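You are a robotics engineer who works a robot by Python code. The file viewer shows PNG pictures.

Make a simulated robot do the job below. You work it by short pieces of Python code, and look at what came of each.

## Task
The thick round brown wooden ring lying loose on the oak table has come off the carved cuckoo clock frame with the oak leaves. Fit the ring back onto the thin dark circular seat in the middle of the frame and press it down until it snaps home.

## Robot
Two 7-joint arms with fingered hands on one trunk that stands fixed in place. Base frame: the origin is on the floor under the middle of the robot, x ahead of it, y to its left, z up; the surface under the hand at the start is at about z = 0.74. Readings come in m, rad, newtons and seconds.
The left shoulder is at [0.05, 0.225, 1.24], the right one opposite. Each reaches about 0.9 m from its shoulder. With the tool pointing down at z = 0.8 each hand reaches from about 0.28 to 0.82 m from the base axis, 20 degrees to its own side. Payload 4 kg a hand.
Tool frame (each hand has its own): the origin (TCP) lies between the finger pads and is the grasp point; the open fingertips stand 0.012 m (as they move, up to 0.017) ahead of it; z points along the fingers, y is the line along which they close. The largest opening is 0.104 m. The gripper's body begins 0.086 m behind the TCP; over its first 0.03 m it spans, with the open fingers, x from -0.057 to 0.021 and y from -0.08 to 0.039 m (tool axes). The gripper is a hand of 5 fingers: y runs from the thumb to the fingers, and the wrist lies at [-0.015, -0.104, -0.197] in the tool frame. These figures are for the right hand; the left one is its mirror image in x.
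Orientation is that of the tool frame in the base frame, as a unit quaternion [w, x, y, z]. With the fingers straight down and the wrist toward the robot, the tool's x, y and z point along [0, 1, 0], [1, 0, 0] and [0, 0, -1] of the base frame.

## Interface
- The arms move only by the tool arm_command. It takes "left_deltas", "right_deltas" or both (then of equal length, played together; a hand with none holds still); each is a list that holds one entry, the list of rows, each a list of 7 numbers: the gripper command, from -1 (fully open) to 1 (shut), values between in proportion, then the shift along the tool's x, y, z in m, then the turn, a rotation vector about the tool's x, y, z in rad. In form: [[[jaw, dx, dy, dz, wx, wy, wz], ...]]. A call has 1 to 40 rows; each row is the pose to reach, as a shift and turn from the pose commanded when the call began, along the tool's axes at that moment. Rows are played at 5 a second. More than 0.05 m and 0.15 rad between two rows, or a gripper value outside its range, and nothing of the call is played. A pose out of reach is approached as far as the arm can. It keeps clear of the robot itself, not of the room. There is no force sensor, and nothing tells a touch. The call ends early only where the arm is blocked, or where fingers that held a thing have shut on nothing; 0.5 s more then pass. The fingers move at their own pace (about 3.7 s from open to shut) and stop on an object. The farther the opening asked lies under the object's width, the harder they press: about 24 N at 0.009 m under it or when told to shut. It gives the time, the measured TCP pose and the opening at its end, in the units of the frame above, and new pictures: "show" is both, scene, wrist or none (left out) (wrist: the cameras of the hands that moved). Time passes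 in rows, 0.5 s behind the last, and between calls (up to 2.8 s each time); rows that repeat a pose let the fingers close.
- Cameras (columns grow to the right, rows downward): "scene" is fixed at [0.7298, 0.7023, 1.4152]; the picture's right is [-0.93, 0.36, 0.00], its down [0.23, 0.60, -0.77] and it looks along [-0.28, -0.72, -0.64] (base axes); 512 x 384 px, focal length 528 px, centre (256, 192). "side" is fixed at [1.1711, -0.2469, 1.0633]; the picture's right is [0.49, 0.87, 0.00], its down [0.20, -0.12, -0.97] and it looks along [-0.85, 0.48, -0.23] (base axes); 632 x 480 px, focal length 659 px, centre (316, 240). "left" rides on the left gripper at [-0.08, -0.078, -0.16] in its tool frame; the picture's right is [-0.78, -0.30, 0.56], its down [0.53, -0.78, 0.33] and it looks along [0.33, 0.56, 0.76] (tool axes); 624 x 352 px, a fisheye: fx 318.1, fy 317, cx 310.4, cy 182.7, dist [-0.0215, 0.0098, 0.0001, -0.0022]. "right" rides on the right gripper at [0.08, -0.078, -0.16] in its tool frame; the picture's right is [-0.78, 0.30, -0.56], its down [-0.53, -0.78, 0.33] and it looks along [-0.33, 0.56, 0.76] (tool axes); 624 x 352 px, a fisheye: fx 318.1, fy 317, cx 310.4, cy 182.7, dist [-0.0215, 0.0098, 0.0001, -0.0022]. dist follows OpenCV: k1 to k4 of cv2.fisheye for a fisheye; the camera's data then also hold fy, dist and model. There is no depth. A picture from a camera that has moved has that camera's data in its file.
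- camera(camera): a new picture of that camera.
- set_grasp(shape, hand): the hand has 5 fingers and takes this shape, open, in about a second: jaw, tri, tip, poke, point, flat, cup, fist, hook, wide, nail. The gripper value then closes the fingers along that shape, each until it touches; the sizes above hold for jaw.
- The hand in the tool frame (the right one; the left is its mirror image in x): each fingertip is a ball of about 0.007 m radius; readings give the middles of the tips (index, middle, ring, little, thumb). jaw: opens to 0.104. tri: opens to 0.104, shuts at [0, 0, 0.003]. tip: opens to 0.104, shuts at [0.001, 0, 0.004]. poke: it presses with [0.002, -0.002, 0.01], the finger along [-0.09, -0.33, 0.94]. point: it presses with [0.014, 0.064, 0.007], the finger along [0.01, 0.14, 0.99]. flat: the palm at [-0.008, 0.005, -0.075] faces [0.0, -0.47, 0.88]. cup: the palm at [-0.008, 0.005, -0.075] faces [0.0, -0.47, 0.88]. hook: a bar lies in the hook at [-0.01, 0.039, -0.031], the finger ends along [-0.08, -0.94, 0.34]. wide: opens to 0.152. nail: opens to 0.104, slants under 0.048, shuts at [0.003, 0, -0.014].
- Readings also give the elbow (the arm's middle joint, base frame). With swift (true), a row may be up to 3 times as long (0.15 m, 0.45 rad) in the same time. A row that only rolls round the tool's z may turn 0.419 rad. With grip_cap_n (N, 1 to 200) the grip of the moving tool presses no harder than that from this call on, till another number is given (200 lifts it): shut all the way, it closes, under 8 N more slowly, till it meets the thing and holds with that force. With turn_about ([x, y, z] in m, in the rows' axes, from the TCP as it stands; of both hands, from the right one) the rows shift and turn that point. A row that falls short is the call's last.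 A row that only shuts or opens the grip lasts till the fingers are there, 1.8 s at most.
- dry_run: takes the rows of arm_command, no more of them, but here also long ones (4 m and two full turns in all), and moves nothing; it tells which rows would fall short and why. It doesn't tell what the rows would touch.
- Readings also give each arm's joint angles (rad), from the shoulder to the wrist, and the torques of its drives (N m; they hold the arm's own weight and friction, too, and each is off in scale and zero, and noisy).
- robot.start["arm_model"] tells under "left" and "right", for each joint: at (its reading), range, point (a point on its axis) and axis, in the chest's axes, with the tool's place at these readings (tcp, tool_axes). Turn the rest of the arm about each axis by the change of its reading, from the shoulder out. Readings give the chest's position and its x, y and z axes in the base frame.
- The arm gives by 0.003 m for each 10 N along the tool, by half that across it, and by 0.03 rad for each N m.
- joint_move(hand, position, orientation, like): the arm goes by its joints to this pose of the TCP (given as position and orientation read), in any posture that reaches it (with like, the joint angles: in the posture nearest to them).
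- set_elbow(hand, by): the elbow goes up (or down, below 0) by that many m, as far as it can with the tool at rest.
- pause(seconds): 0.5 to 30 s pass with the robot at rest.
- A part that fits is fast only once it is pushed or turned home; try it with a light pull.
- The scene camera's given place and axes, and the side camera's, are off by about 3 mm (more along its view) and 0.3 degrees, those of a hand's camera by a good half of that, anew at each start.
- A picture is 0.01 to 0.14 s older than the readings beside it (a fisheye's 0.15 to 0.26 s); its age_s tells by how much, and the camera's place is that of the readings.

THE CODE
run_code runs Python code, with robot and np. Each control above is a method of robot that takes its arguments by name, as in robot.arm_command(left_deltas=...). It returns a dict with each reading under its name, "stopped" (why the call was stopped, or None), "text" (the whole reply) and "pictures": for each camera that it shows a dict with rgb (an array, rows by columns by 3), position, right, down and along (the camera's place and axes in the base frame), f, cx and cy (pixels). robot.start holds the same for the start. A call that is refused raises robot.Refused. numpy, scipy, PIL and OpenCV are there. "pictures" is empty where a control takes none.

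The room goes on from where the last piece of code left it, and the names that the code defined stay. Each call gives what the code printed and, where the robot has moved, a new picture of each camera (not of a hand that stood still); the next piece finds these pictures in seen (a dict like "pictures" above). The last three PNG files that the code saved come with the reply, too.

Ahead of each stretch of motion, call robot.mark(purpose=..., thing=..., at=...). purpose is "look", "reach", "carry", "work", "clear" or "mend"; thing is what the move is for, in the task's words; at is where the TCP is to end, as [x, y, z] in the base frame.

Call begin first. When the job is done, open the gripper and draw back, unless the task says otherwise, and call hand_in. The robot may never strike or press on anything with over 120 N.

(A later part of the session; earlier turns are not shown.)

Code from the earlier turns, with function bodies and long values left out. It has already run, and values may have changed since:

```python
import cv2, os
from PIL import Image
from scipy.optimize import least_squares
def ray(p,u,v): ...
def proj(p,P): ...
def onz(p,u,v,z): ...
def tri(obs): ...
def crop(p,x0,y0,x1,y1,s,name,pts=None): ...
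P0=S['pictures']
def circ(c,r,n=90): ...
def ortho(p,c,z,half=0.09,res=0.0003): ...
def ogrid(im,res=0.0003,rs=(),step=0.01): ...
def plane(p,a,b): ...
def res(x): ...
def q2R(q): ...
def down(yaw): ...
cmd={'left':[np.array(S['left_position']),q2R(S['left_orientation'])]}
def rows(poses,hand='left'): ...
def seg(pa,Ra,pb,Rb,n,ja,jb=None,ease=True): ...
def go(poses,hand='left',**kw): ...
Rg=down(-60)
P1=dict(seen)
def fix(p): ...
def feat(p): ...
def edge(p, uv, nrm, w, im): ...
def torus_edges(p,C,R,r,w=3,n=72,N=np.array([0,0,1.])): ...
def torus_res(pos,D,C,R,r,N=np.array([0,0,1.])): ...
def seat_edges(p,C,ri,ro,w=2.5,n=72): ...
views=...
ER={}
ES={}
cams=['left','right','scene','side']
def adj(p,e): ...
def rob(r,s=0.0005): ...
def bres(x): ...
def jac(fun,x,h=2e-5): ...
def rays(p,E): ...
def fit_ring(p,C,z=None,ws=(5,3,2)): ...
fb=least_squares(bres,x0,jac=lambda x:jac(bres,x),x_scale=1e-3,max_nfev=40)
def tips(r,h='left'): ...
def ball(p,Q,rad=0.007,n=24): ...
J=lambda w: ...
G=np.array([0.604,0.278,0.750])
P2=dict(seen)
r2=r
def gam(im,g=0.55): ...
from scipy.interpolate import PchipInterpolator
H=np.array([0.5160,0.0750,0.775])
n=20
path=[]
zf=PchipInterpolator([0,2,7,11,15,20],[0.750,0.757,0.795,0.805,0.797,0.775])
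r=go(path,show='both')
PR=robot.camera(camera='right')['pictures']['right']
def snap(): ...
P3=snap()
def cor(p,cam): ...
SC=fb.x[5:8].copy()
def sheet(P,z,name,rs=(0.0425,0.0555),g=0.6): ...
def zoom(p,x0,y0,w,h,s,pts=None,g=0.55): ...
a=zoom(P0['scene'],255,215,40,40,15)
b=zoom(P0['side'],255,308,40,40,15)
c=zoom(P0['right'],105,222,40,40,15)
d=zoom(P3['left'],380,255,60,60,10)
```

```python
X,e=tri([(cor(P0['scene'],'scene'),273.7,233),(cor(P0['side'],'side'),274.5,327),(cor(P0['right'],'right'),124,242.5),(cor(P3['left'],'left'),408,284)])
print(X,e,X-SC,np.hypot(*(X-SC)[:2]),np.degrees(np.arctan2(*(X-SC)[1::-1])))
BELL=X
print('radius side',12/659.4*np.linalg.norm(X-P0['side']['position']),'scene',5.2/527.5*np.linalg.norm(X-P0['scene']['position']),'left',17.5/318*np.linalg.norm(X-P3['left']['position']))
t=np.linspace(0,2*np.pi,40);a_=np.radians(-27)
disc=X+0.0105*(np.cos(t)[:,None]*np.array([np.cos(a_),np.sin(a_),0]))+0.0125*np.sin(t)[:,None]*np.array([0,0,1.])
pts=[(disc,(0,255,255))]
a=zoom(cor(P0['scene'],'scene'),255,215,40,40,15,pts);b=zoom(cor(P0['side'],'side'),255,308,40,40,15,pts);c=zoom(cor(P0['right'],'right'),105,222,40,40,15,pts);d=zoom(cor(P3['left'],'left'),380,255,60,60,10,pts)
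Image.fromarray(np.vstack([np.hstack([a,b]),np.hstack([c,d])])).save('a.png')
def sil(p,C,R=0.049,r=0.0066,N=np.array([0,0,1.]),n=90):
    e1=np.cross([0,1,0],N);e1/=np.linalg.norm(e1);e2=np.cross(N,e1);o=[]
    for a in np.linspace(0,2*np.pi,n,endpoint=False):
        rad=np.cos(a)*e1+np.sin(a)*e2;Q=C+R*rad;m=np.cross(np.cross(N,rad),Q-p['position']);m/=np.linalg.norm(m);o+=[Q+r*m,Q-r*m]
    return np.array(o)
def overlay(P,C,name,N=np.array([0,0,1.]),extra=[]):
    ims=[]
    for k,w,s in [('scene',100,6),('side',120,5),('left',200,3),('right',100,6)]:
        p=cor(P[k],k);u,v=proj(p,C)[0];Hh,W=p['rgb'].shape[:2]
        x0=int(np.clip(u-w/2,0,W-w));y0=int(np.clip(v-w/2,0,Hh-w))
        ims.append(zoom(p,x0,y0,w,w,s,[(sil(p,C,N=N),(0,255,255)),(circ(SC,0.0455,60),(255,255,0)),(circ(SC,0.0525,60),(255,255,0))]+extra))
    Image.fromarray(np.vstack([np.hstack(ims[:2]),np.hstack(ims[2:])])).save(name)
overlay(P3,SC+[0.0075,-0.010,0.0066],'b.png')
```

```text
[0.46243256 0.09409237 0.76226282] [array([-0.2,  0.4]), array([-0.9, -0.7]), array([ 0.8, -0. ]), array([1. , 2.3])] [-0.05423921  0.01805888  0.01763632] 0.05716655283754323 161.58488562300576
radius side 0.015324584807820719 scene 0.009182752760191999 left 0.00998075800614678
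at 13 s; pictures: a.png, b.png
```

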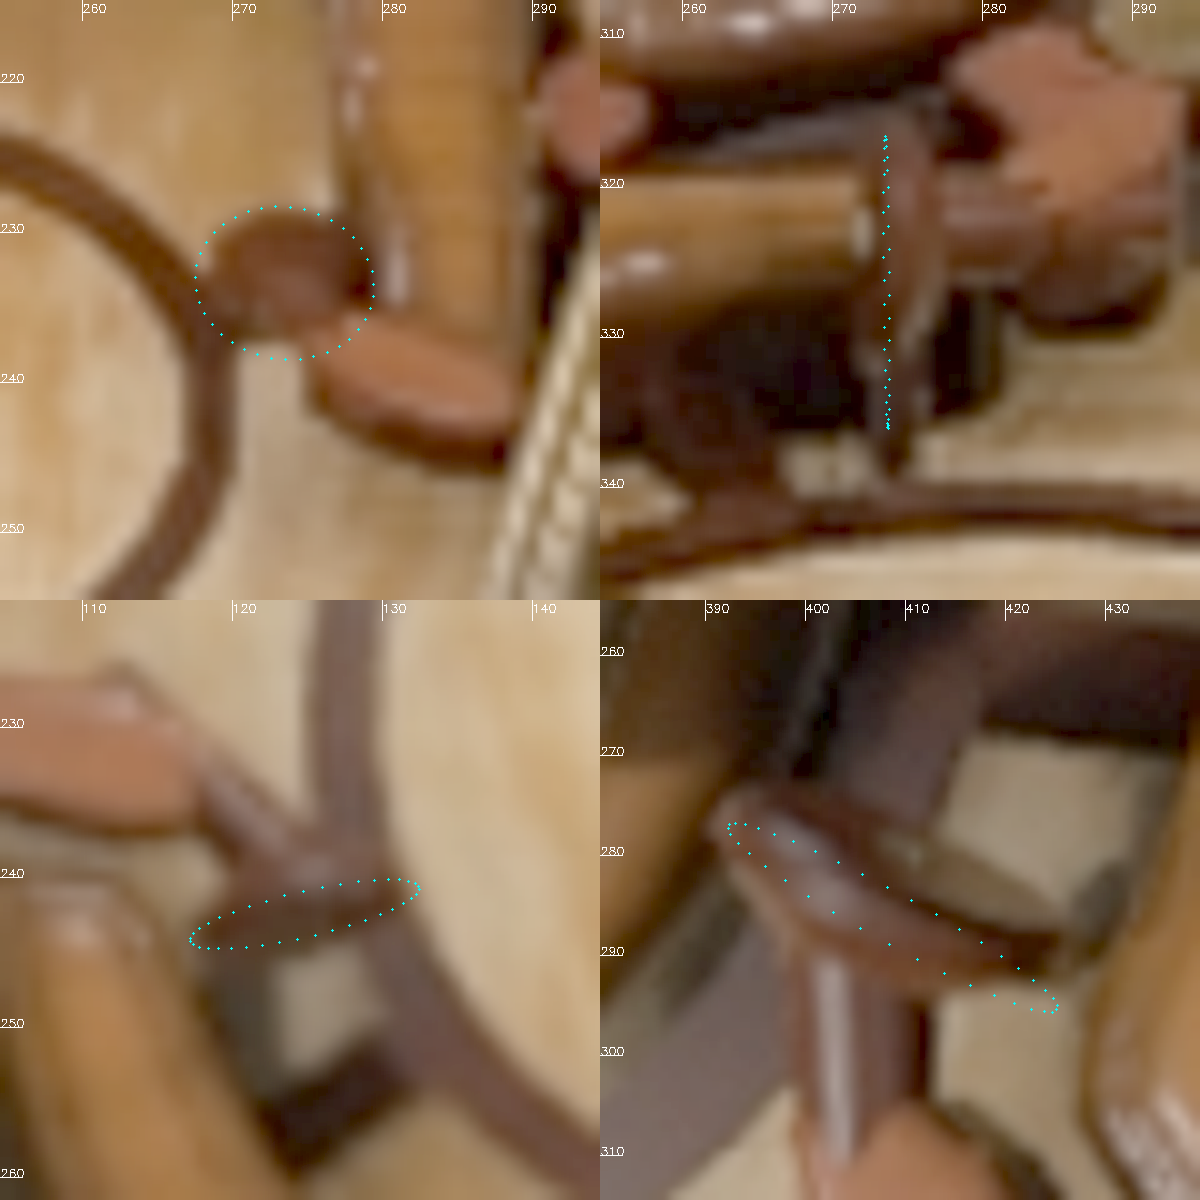

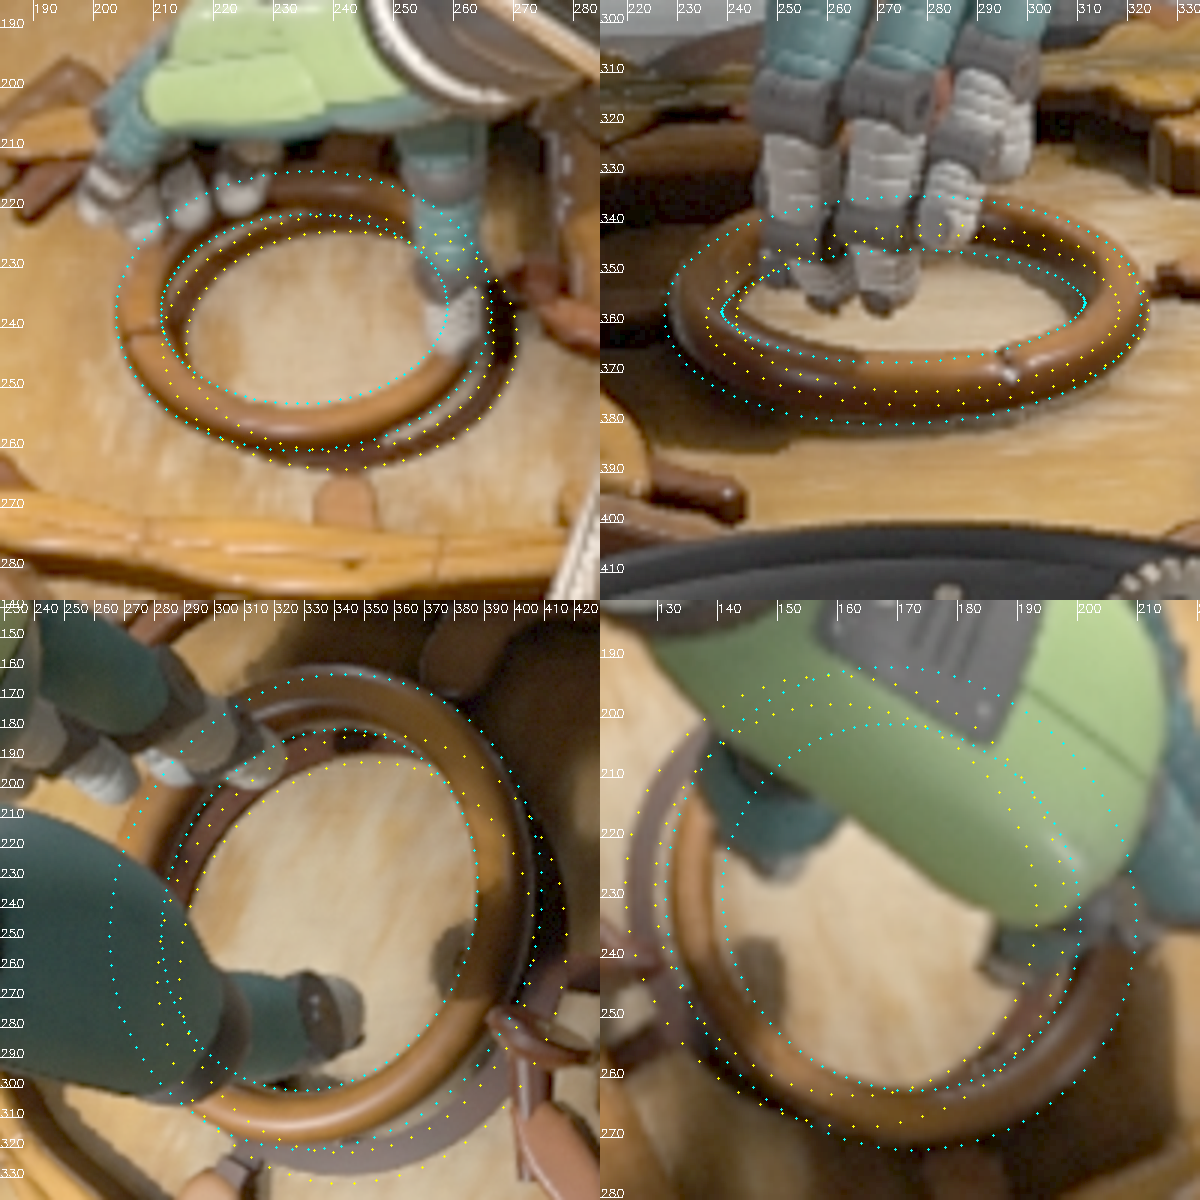

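```python
p=fix(P3['left'])
Image.fromarray(zoom(p,250,145,190,200,6,g=0.6)).save('a.png')
# seat edge points by hand-cam (auto, separately for inner and outer edge)
def seat_edge1(p,C,rr,angs,sgn,w=5):
    im=feat(p);out=[]
    for a in np.radians(angs):
        rad=np.array([np.cos(a),np.sin(a),0]);tg=np.array([-rad[1],rad[0],0]);Q=C+rr*rad
        uv=proj(p,Q)[0];tt=proj(p,Q+1e-3*tg)[0]-uv;nr=np.array([-tt[1],tt[0]]);nr/=np.linalg.norm(nr)
        if nr@(proj(p,Q+sgn*1e-3*rad)[0]-uv)<0:nr=-nr
        e=edge(p,uv,nr,w,im)
        if e is not None: out.append(e)
    return np.array(out)
for nm,p in [('raw',fix(P3['left'])),('cor',cor(P3['left'],'left'))]:
    Eo=seat_edge1(p,SC,0.0522,np.arange(85,150,5),1);Ei=seat_edge1(p,SC,0.0455,np.arange(-105,-10,8),-1)
    for E in (Eo,Ei):
        X=np.array([onz(p,*e,SC[2]) for e in E])-SC
        print(nm,np.round(np.hypot(X[:,0],X[:,1])*1e3,1))
for k in ['right','scene']:
    p=cor(P0[k],k)
    for E in (seat_edge1(p,SC,0.0522,np.arange(85,150,5),1,3),seat_edge1(p,SC,0.0455,np.arange(-105,-10,8),-1,3)):
        X=np.array([onz(p,*e,SC[2]) for e in E])-SC;print(k,np.round(np.hypot(X[:,0],X[:,1])*1e3,1))
overlay(P3,SC+[0.0075,-0.009,0.0075],'b.png')
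```

```text
raw [52.9 52.9 53.1 53.  53.1 53.3 53.6 53.7 53.9 54.1 54.2 54.4 54.4]
raw [46.6 46.5 46.1 45.6 45.4 45.3 45.  44.6 44.6 44.3 44.1 43.8]
cor [51.2 50.9 50.9 50.9 50.8 51.  51.1 51.1 51.3 51.5 51.6 51.7 51.7]
cor [47.4 47.1 47.2 46.9 46.9 46.8 46.7 46.2 46.3 46.  45.7 45.2]
right [52.8 52.5 52.6 52.6 52.6 52.5 52.6 52.8 52.3 52.4 52.6 52.6 52.8]
right [45.4 45.5 45.5 45.2 45.4 45.5 45.2 45.5 45.3 45.3 45.2 44.7]
scene [53.6 53.4 53.1 53.3 53.3 53.3 53.  53.  52.8 52.8 52.6 52.4 52.4]
scene [44.7 44.4 44.7 44.7 44.5 44.6 44.8 44.9 45.1 45.5 45.9 45.5]
at 13 s; pictures: a.png, b.png
```

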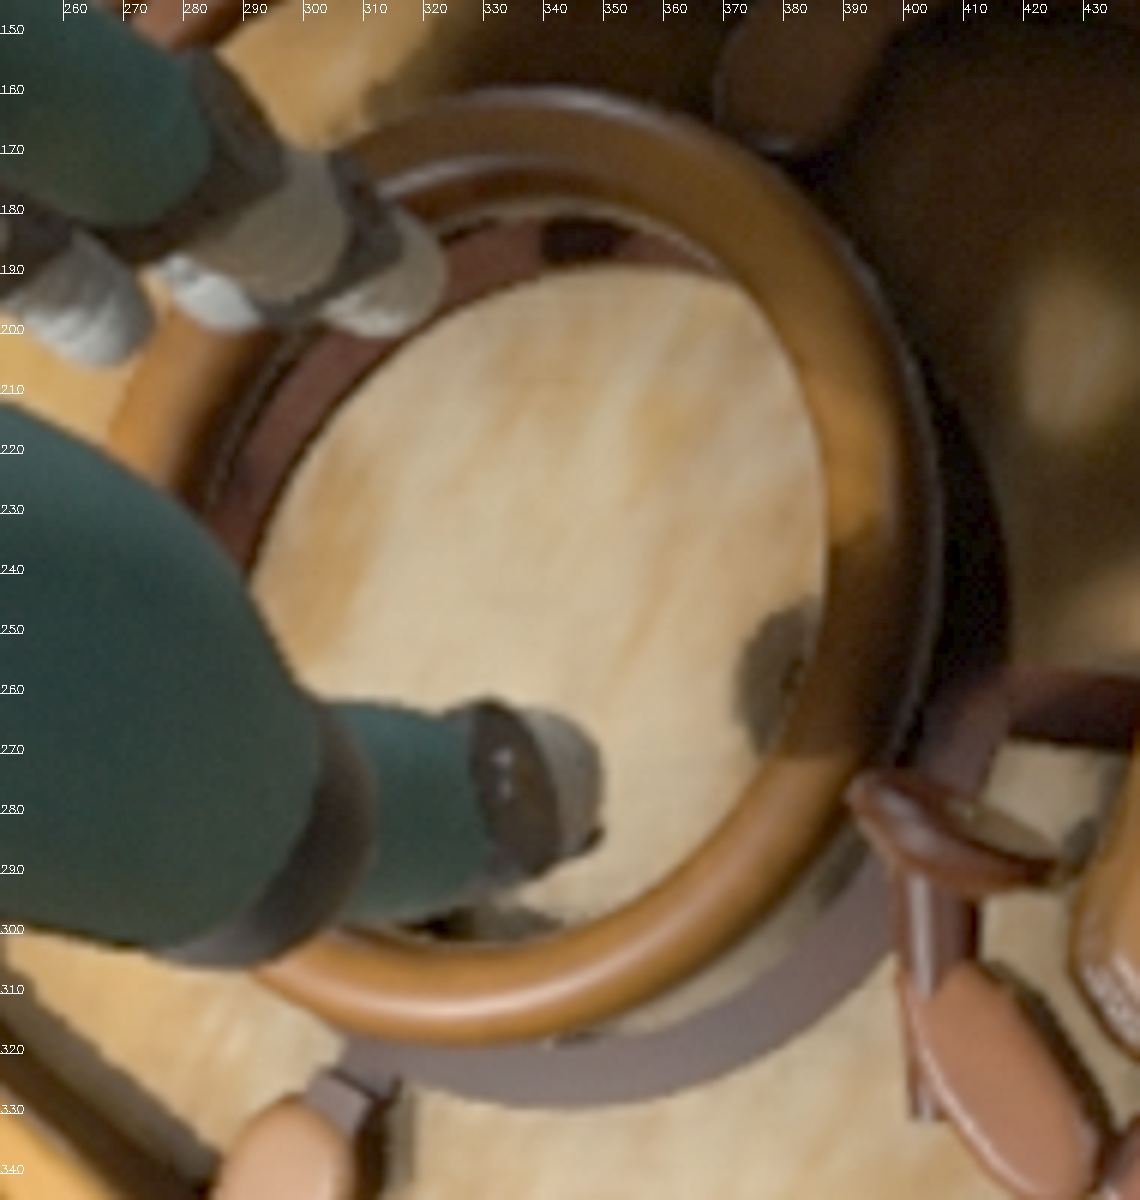

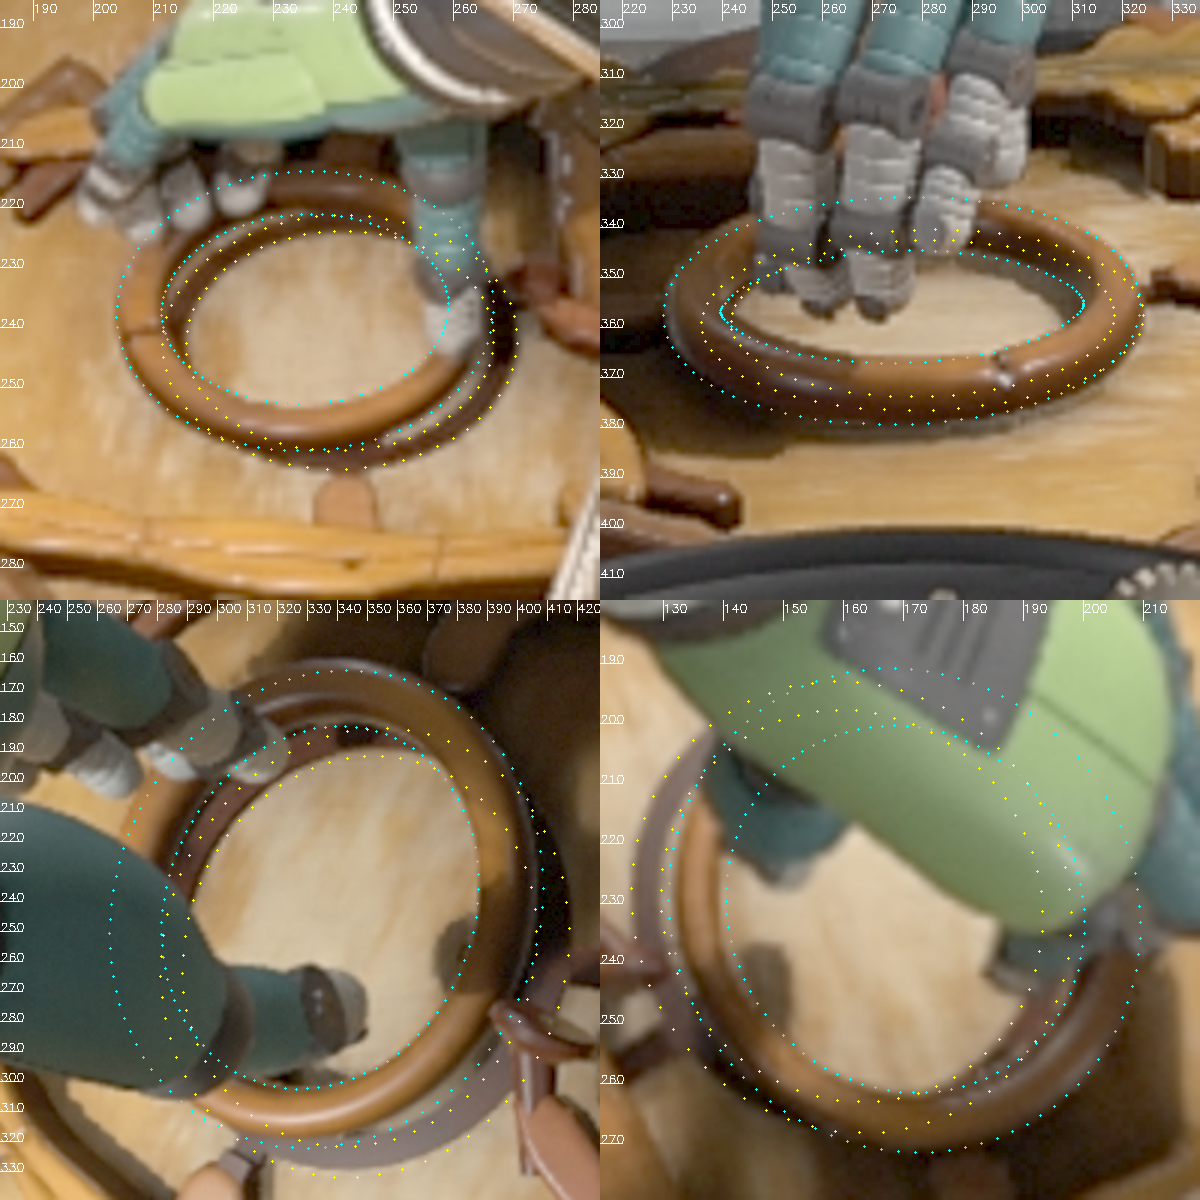

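```python
p=fix(P3['left'])
pp=np.array([(540,86),(430,102),(350,145),(660,103),(780,178),(850,250),(900,335),(935,440),(942,560),(925,680),(810,865),(730,945),(640,1003),(560,1035),(450,1047),(350,1030),(270,985),(110,440),(150,350),(550,198),(640,212),(720,265),(780,335),(815,430),(827,520),(820,610),(760,780),(690,865),(600,922),(500,941),(420,938),(215,490),(260,390),(450,220)])/6+[249.5,144.5]
D=rays(p,pp)
def NN(a,b): n=np.array([a,b,1.]);return n/np.linalg.norm(n)
fn=lambda x:torus_res(p['position'],D,x[:3],0.049,x[3])
f=least_squares(fn,[0.524,0.067,0.751,0.006],jac=lambda x:jac(fn,x),x_scale=1e-3);print('ring',f.x,np.std(f.fun));RG=f.x[:3]
fn=lambda x:torus_res(p['position'],D,x[:3],0.049,x[3],NN(x[4],x[5]))
f=least_squares(fn,[0.524,0.067,0.751,0.006,0,0],jac=lambda x:jac(fn,x),x_scale=1e-3);print('ring tilt',f.x,np.std(f.fun))
Eo=np.vstack([seat_edge1(p,SC,0.0522,np.arange(85,150,5),1),np.array([(1012,570),(995,470),(965,405),(1012,640)])/6+[249.5,144.5]]);Ei=seat_edge1(p,SC,0.0455,np.arange(-105,-10,8),-1)
Ei2=np.array([(690,1022),(790,972),(860,900)])/6+[249.5,144.5]
def fn(x):
    o=[np.hypot(*(onz(p,*e,x[2])-x[:3])[:2])-0.049-x[3] for e in Eo]+[np.hypot(*(onz(p,*e,x[2]-0.002)-x[:3])[:2])-0.049+x[3] for e in Ei]+[np.hypot(*(onz(p,*e,x[2])-x[:3])[:2])-0.049+x[3] for e in Ei2]
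    return np.array(o)
f=least_squares(fn,np.r_[SC,0.003],jac=lambda x:jac(fn,x),x_scale=1e-3);print('seat',f.x,np.round(f.fun*1e3,1));SL=f.x[:3]
print(RG-SL)
p=fix(P2['left']);f,E=fit_ring(p,[0.6055,0.279,0.748]);D=rays(p,E)
fn=lambda x:torus_res(p['position'],D,x[:3],0.049,x[3])
f=least_squares(fn,[0.6055,0.279,0.748,0.006],jac=lambda x:jac(fn,x),x_scale=1e-3,loss='cauchy',f_scale=3e-4);print('ring at grasp',f.x,f.x[:3]-r2['left_position'])
```

```text
ring [0.52118274 0.06708137 0.75644804 0.00595308] 0.0009303802467569318
ring tilt [0.521122   0.06727538 0.75632043 0.00594526 0.0239173  0.03899193] 0.0008464471941448117
seat [0.51269271 0.07596297 0.74889389 0.00338161] [ 0.1 -0.   0.  -0.2 -0.3 -0.2 -0.1 -0.1 -0.   0.  -0.1 -0.  -0.2  0.1
  0.6  0.4 -0.2 -0.5 -0.3 -0.3 -0.4 -0.2  0.1  0.  -0.   0.3  0.3  0.3
  0.2 -0.4  0.5  0.4]
[ 0.00849002 -0.00888159  0.00755415]
ring at grasp [0.60527634 0.27910799 0.74826942 0.00671517] [-0.00022366  0.00170799 -0.00353058]
at 13 s; pictures: none, as the robot has not moved
```

```python
def prof(p,E,C,R=0.049,r=0.0064):
    D=rays(p,E);a=np.linspace(0,2*np.pi,1440,endpoint=False)
    Q=circ(C,R,1440)-p['position'];o=[]
    for d in D:
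        v=np.outer(Q@d,d)-Q;i=np.argmin((v**2).sum(1));rad=np.array([np.cos(a[i]),np.sin(a[i]),0]);s=np.sign(v[i]@rad)
        o.append((np.degrees(a[i]),s*np.linalg.norm(v[i])*1e3))
    return np.array(o)
img=np.full((900,1120,3),255,'u1')
cols={'L0':(255,0,0),'L1':(0,160,0),'R0':(0,0,255),'Sn':(200,0,200),'Sd':(0,180,180)}
for mm in range(-10,11,1): cv2.line(img,(20,300-mm*25),(1100,300-mm*25),(220,220,220));cv2.putText(img,str(mm),(0,300-mm*25),0,0.35,(0,0,0))
for k in cols:
    for a,d in prof(cor(P1['left'] if k=='L1' else P0[views[k][0]],views[k][0]),ER[k],fb.x[:3]): cv2.circle(img,(int(20+a*3),int(300-d*25)),2,cols[k],-1)
for a,d in prof(fix(P3['left']),pp,RG): cv2.circle(img,(int(20+a*3),int(300-d*25)),4,(0,0,0),-1)
for mm in range(-3,4): cv2.line(img,(20,750-mm*40),(1100,750-mm*40),(220,220,220))
for k in ES:
    p=cor(P1['left'] if k=='L1' else P0[views[k][0]],views[k][0])
    for e in ES[k]:
        X=onz(p,*e,SC[2])-SC;cv2.circle(img,(int(20+np.degrees(np.arctan2(X[1],X[0]))%360*3),int(750-(np.hypot(*X[:2])-0.049)*4e4)),2,cols[k],-1)
Image.fromarray(img).save('a.png')
```

```text
at 13 s; pictures: a.png
```

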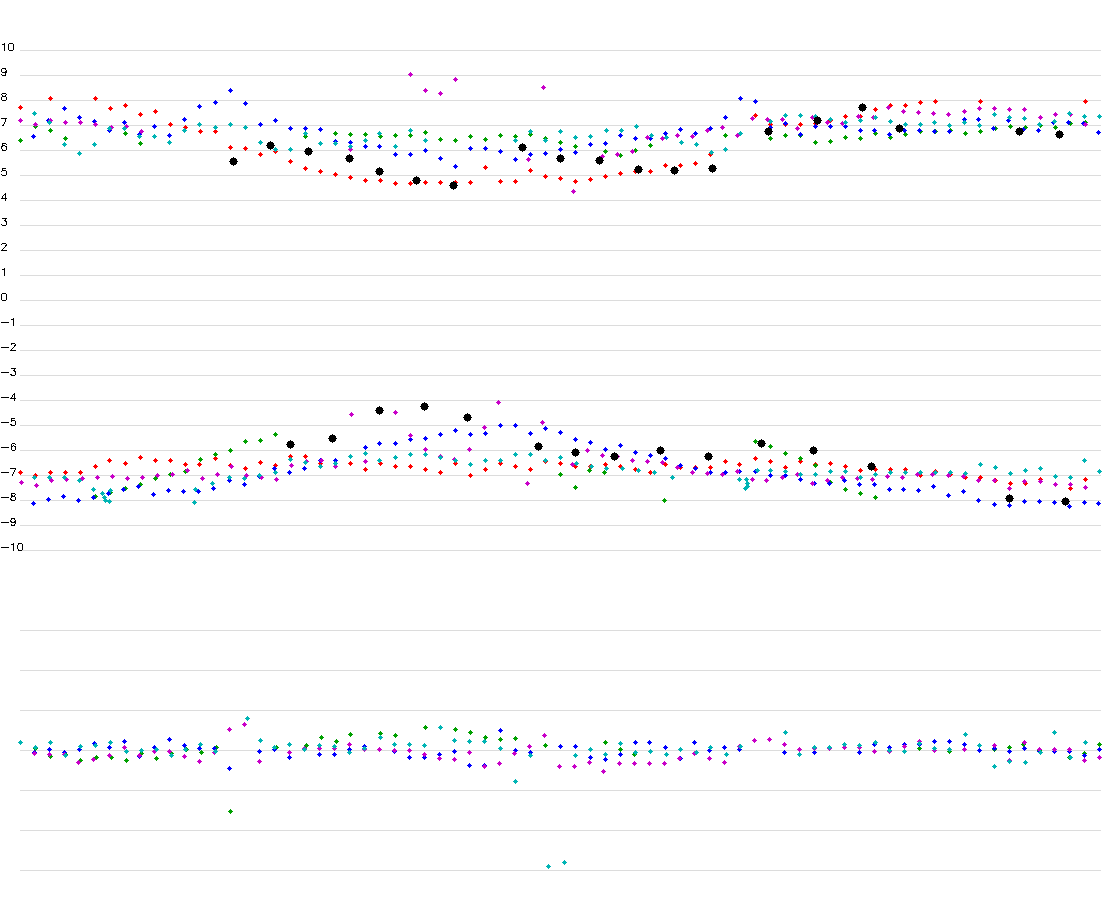

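```python
rs=0.0004;ims=[]
G2=np.array([0.523,0.0665,0.7535])
for k,P in [('right',P0),('left',P3)]:
    c=SC;im=gam(ortho(fix(P[k]),c,0.754,half=0.12,res=rs),0.7).copy();n=im.shape[0]
    px=lambda X:(int(n/2+(X[0]-c[0])/rs),int(n/2-(X[1]-c[1])/rs))
    for C,o,col in [(G2,0.068,(0,255,255)),(SC,0.059,(255,255,0))]:
        for tx,ty in [(-0.006,o),(0.011,o),(0.028,o),(0.043,o-.003),(0,-o)]:
            cv2.circle(im,px(C+Rg.apply([tx,ty,0])),int(0.007/rs),col,1)
    ims.append(im)
Image.fromarray(np.hstack(ims)).save('a.png')
```

```text
at 13 s; pictures: a.png
```

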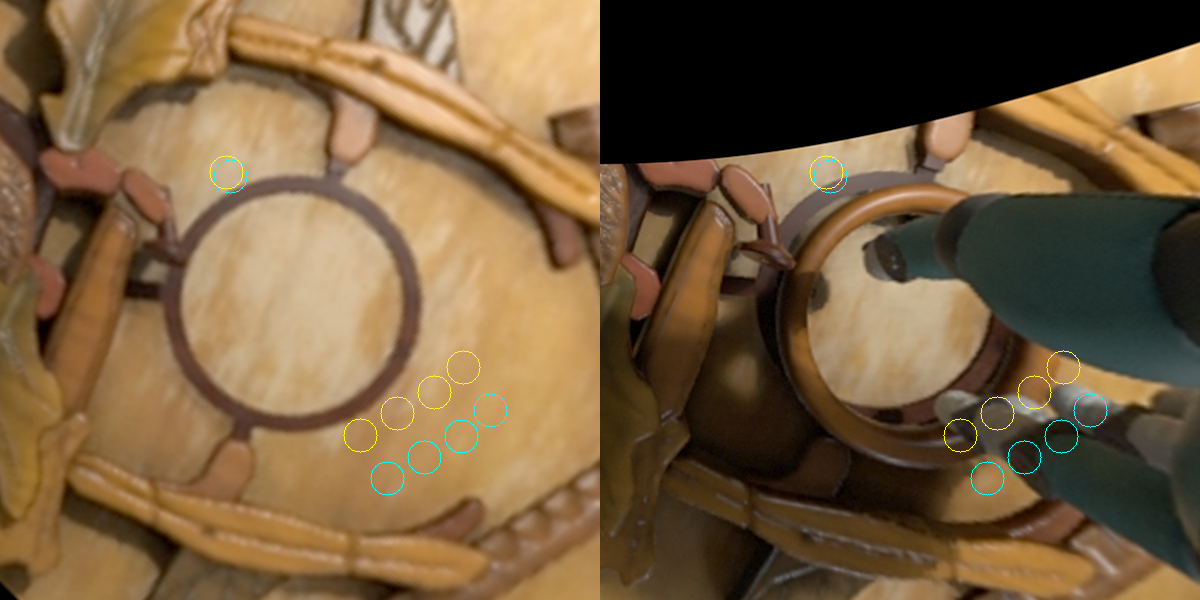

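```python
G2=np.array([0.523,0.0662,0.7542])
robot.mark(purpose='mend',thing='thick round brown wooden ring',at=list(G2))
pa,Ra=cmd['left']
path=seg(pa,Ra,np.r_[G2[:2],0.769],Rg,5,J(0.122),ease=False)+[(J(0.122),np.r_[G2[:2],z],Rg) for z in (0.765,0.760,0.756,G2[2])]+[(J(0.098),G2,Rg)]*2
r=go(path);print(tips(r));r4=r
P4=snap();overlay(P4,SC+[0.0075,-0.009,0.0075],'b.png')
```

```text
stopped None cmd [0.523  0.0662 0.7542]
left_position [0.5233, 0.0654, 0.7566]
left_orientation [0.002, 0.966, 0.259, -0.001]
left_width 0.1021
left_shape wide
left_fingertips [[-0.0061, 0.057, 0.0029], [0.0109, 0.0582, 0.0041], [0.0275, 0.052, -0.0003], [0.0427, 0.0501, -0.0151], [-0.0006, -0.0602, 0.0013]]
left_joint angles [0.421, 0.353, -0.639, 1.506, 0.845, -1.086, -0.545]
left_joint torques [15.75, 2.23, 4.62, 5.62, 0.06, 0.17, -0.2]
left_elbow [0.2027, 0.3362, 0.944]
left joints allow a turn about the tool's z of [2.443, -1.396]
[[0.54653105 0.01298153 0.75390881]
 [0.56185006 0.02044171 0.75266239]
 [0.57312574 0.0341337  0.75699235]
 [0.58534968 0.04344767 0.77174074]
 [0.492663   0.11721907 0.75510041]]
at 16 s; pictures: scene, left, side, b.png
```

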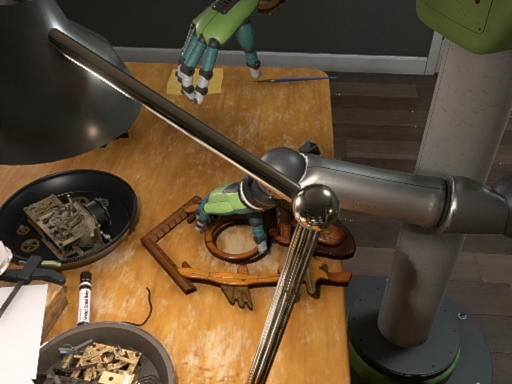

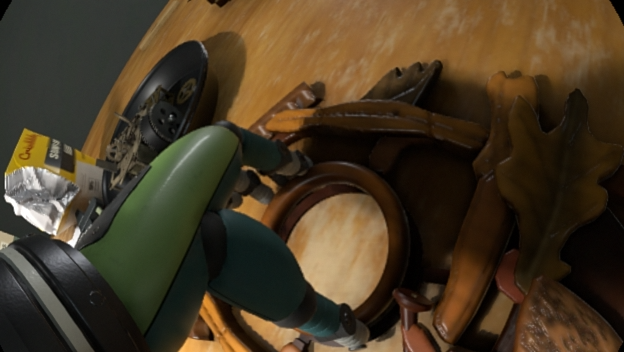

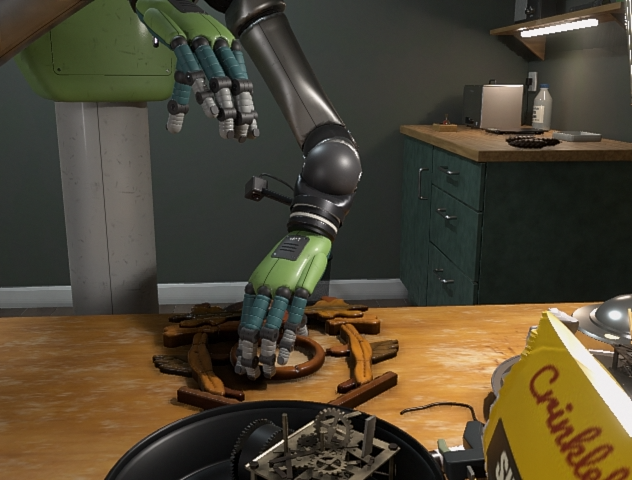

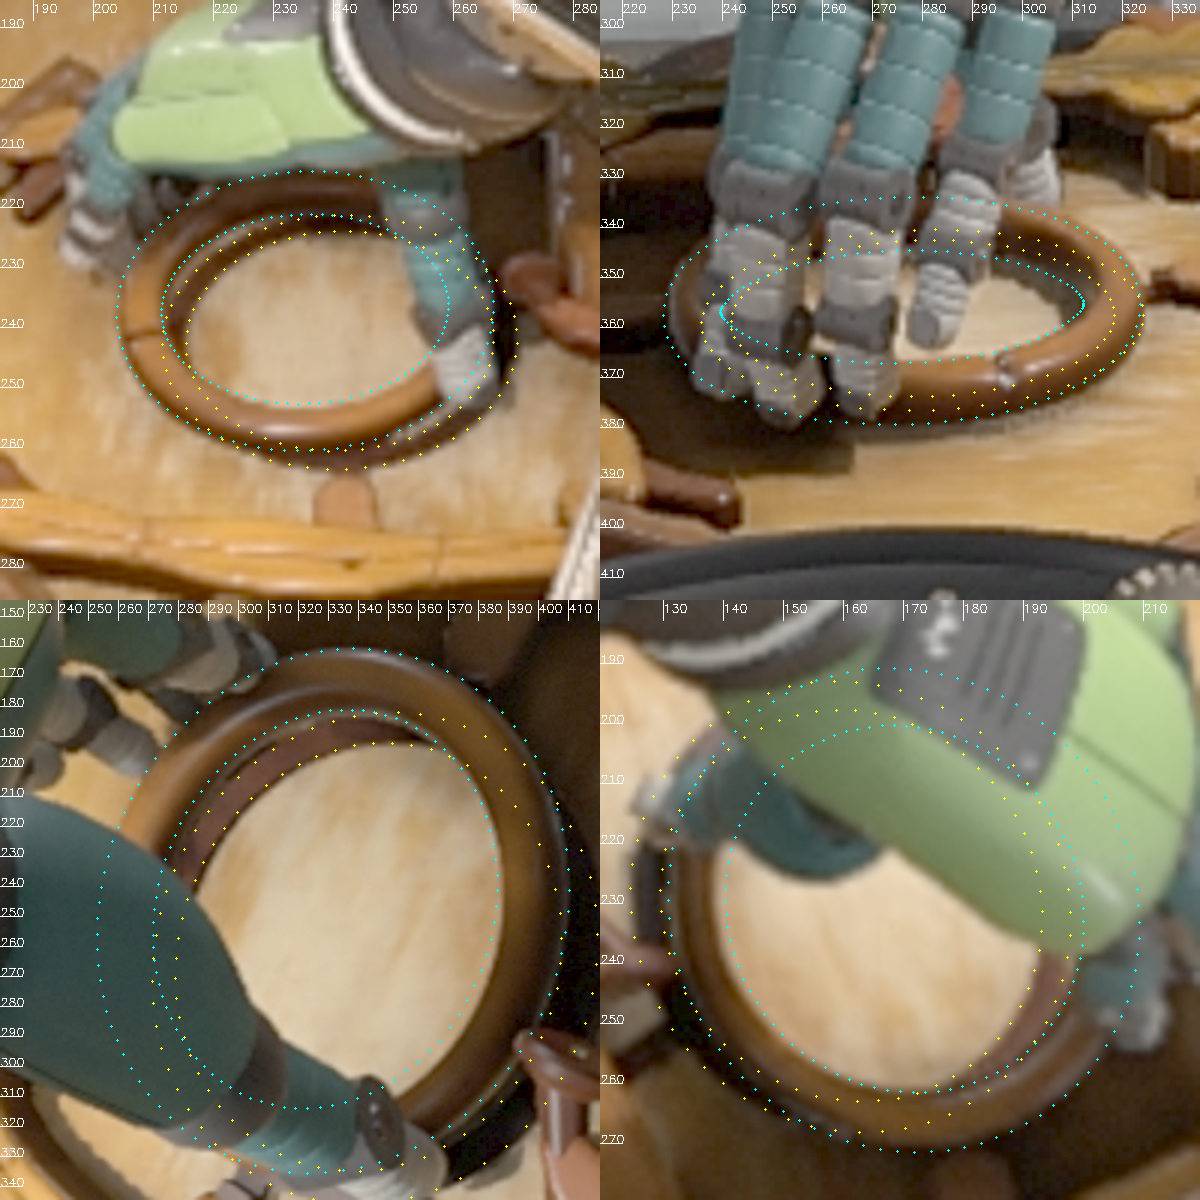

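```python
G3=np.array([0.5233-0.0075,0.0654+0.0095,0.7578])
robot.mark(purpose='carry',thing='thick round brown wooden ring',at=list(G3))
path=[(J(0.098),np.r_[G2[:2],0.7572],Rg)]+seg(np.r_[G2[:2],0.7578],Rg,G3,Rg,6,J(0.098))
r=go(path);print(tips(r));r5=r
P5=snap();overlay(P5,SC+[0,0,0.008],'b.png')
```

```text
stopped None cmd [0.5158 0.0749 0.7578]
left_position [0.5162, 0.0748, 0.7605]
left_orientation [-0.001, 0.966, 0.258, -0.002]
left_width 0.098
left_shape wide
left_fingertips [[-0.0067, 0.0553, 0.0048], [0.0098, 0.0569, 0.0039], [0.0284, 0.0505, -0.0001], [0.0427, 0.0501, -0.0151], [0.0, -0.0574, 0.0021]]
left_joint angles [0.405, 0.377, -0.632, 1.545, 0.848, -1.101, -0.534]
left_joint torques [14.57, 3.57, 4.93, 5.24, 0.02, 0.14, -0.17]
left_elbow [0.1932, 0.3403, 0.9411]
left joints allow a turn about the tool's z of [2.443, -1.571]
[[0.5379432  0.02352783 0.75555853]
 [0.55304754 0.03036694 0.75639852]
 [0.56599709 0.04518498 0.76035517]
 [0.578259   0.05264815 0.77530831]
 [0.48757178 0.12455813 0.7585702 ]]
at 18 s; pictures: scene, left, side, b.png
```

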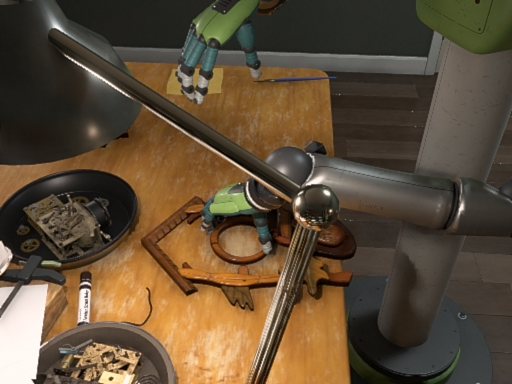

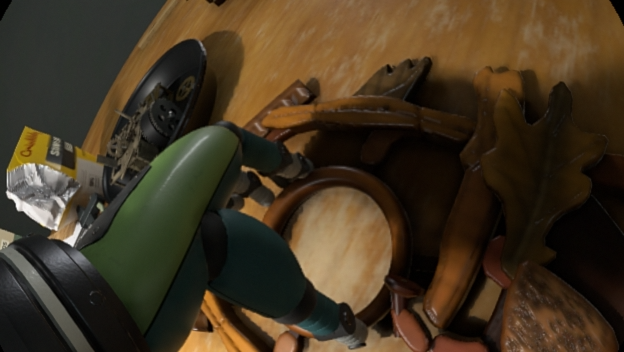

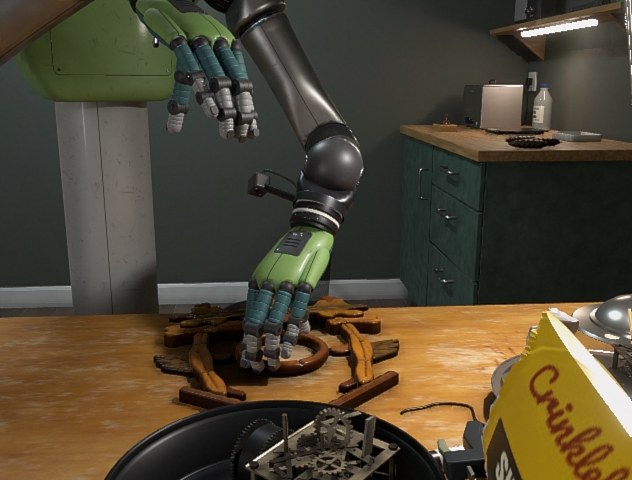

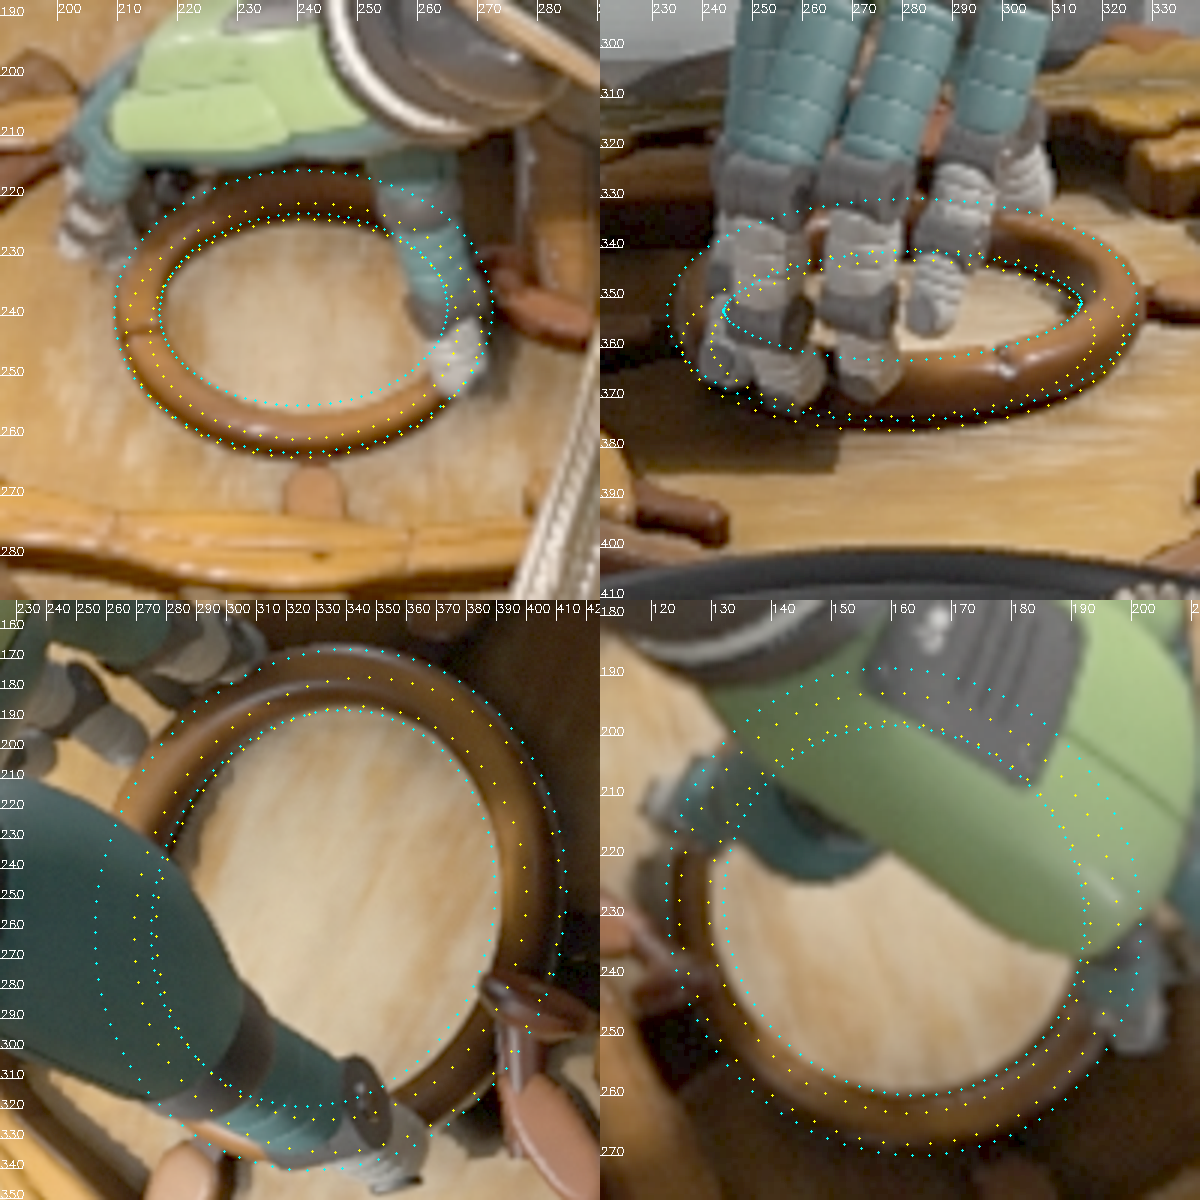

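```python
def shift(pa,pb,u,v,w=9,s=4):
    f=lambda p:cv2.resize(np.log(p['rgb'][v-w-s:v+w+s,u-w-s:u+w+s].astype('f4').mean(2)+10),None,fx=8,fy=8,interpolation=cv2.INTER_CUBIC)
    A=f(pa)[8*s:-8*s,8*s:-8*s];B=f(pb);m=cv2.matchTemplate(B,A,cv2.TM_CCOEFF_NORMED);_,mx,_,l=cv2.minMaxLoc(m)
    return np.array(l)/8-s,round(mx,2)
FE={'scene':[(145,240),(188,288),(245,302),(345,278),(345,248),(242,275)],'right':[(192,143),(262,193),(246,280),(32,202),(30,255)],'side':[(392,378),(184,394),(392,348),(372,324)]}
def drift(Pa,Pb):
    for k,l in FE.items():
        for u,v in l:
            d,m=shift(Pa[k],Pb[k],u,v);print(k,(u,v),d,m,np.round((onz(Pa[k],u+d[0],v+d[1],0.755)-onz(Pa[k],u,v,0.755))[:2]*1e3,1))
drift(P0,P5)
ims=[ogrid(gam(ortho(cor(P[k],k),SC,z,half=0.07,res=0.00025),0.6),res=0.00025,rs=rr) for P,z,rr in [(P0,SC[2],(0.0455,0.0525)),(P5,SC[2]+0.007,(0.0425,0.0555))] for k in ['scene','right']]
Image.fromarray(np.vstack([np.hstack(ims[:2]),np.hstack(ims[2:])])).save('a.png')
Image.fromarray(np.vstack([zoom(P['side'],215,315,140,70,8,g=0.6) for P in (P0,P5)])).save('b.png')
Image.fromarray(zoom(P5['left'],240,140,200,210,5)).save('c.png')
```

```text
scene (145, 240) [0.375 0.75 ] 0.99 [-0.2  2.1]
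scene (188, 288) [0.875 0.75 ] 0.99 [-0.9  2. ]
scene (245, 302) [1.125 0.5  ] 0.97 [-1.3  1.5]
scene (345, 278) [0.875 0.125] 1.0 [-1.2  0.7]
scene (345, 248) [0.625 0.   ] 0.97 [-1.   0.4]
scene (242, 275) [0.875 0.375] 0.8 [-1.1  1.3]
right (192, 143) [-1.125 -0.625] 1.0 [-0.8  1.8]
right (262, 193) [-1. -1.] 0.97 [-0.2  2.2]
right (246, 280) [-0.625 -0.75 ] 0.96 [0.1 1.4]
right (32, 202) [-0.875  0.125] 1.0 [-1.2  0.6]
right (30, 255) [-0.625  0.   ] 0.99 [-0.7  0.5]
side (392, 378) [ 1.   -0.75] 1.0 [-1.  2.]
side (184, 394) [ 1.75 -0.25] 0.99 [0.3 1.7]
side (392, 348) [ 0.5   -0.625] 0.98 [-1.3  1.6]
side (372, 324) [ 0.125 -0.625] 0.99 [-1.8  1.4]
at 18 s; pictures: a.png, b.png, c.png
```

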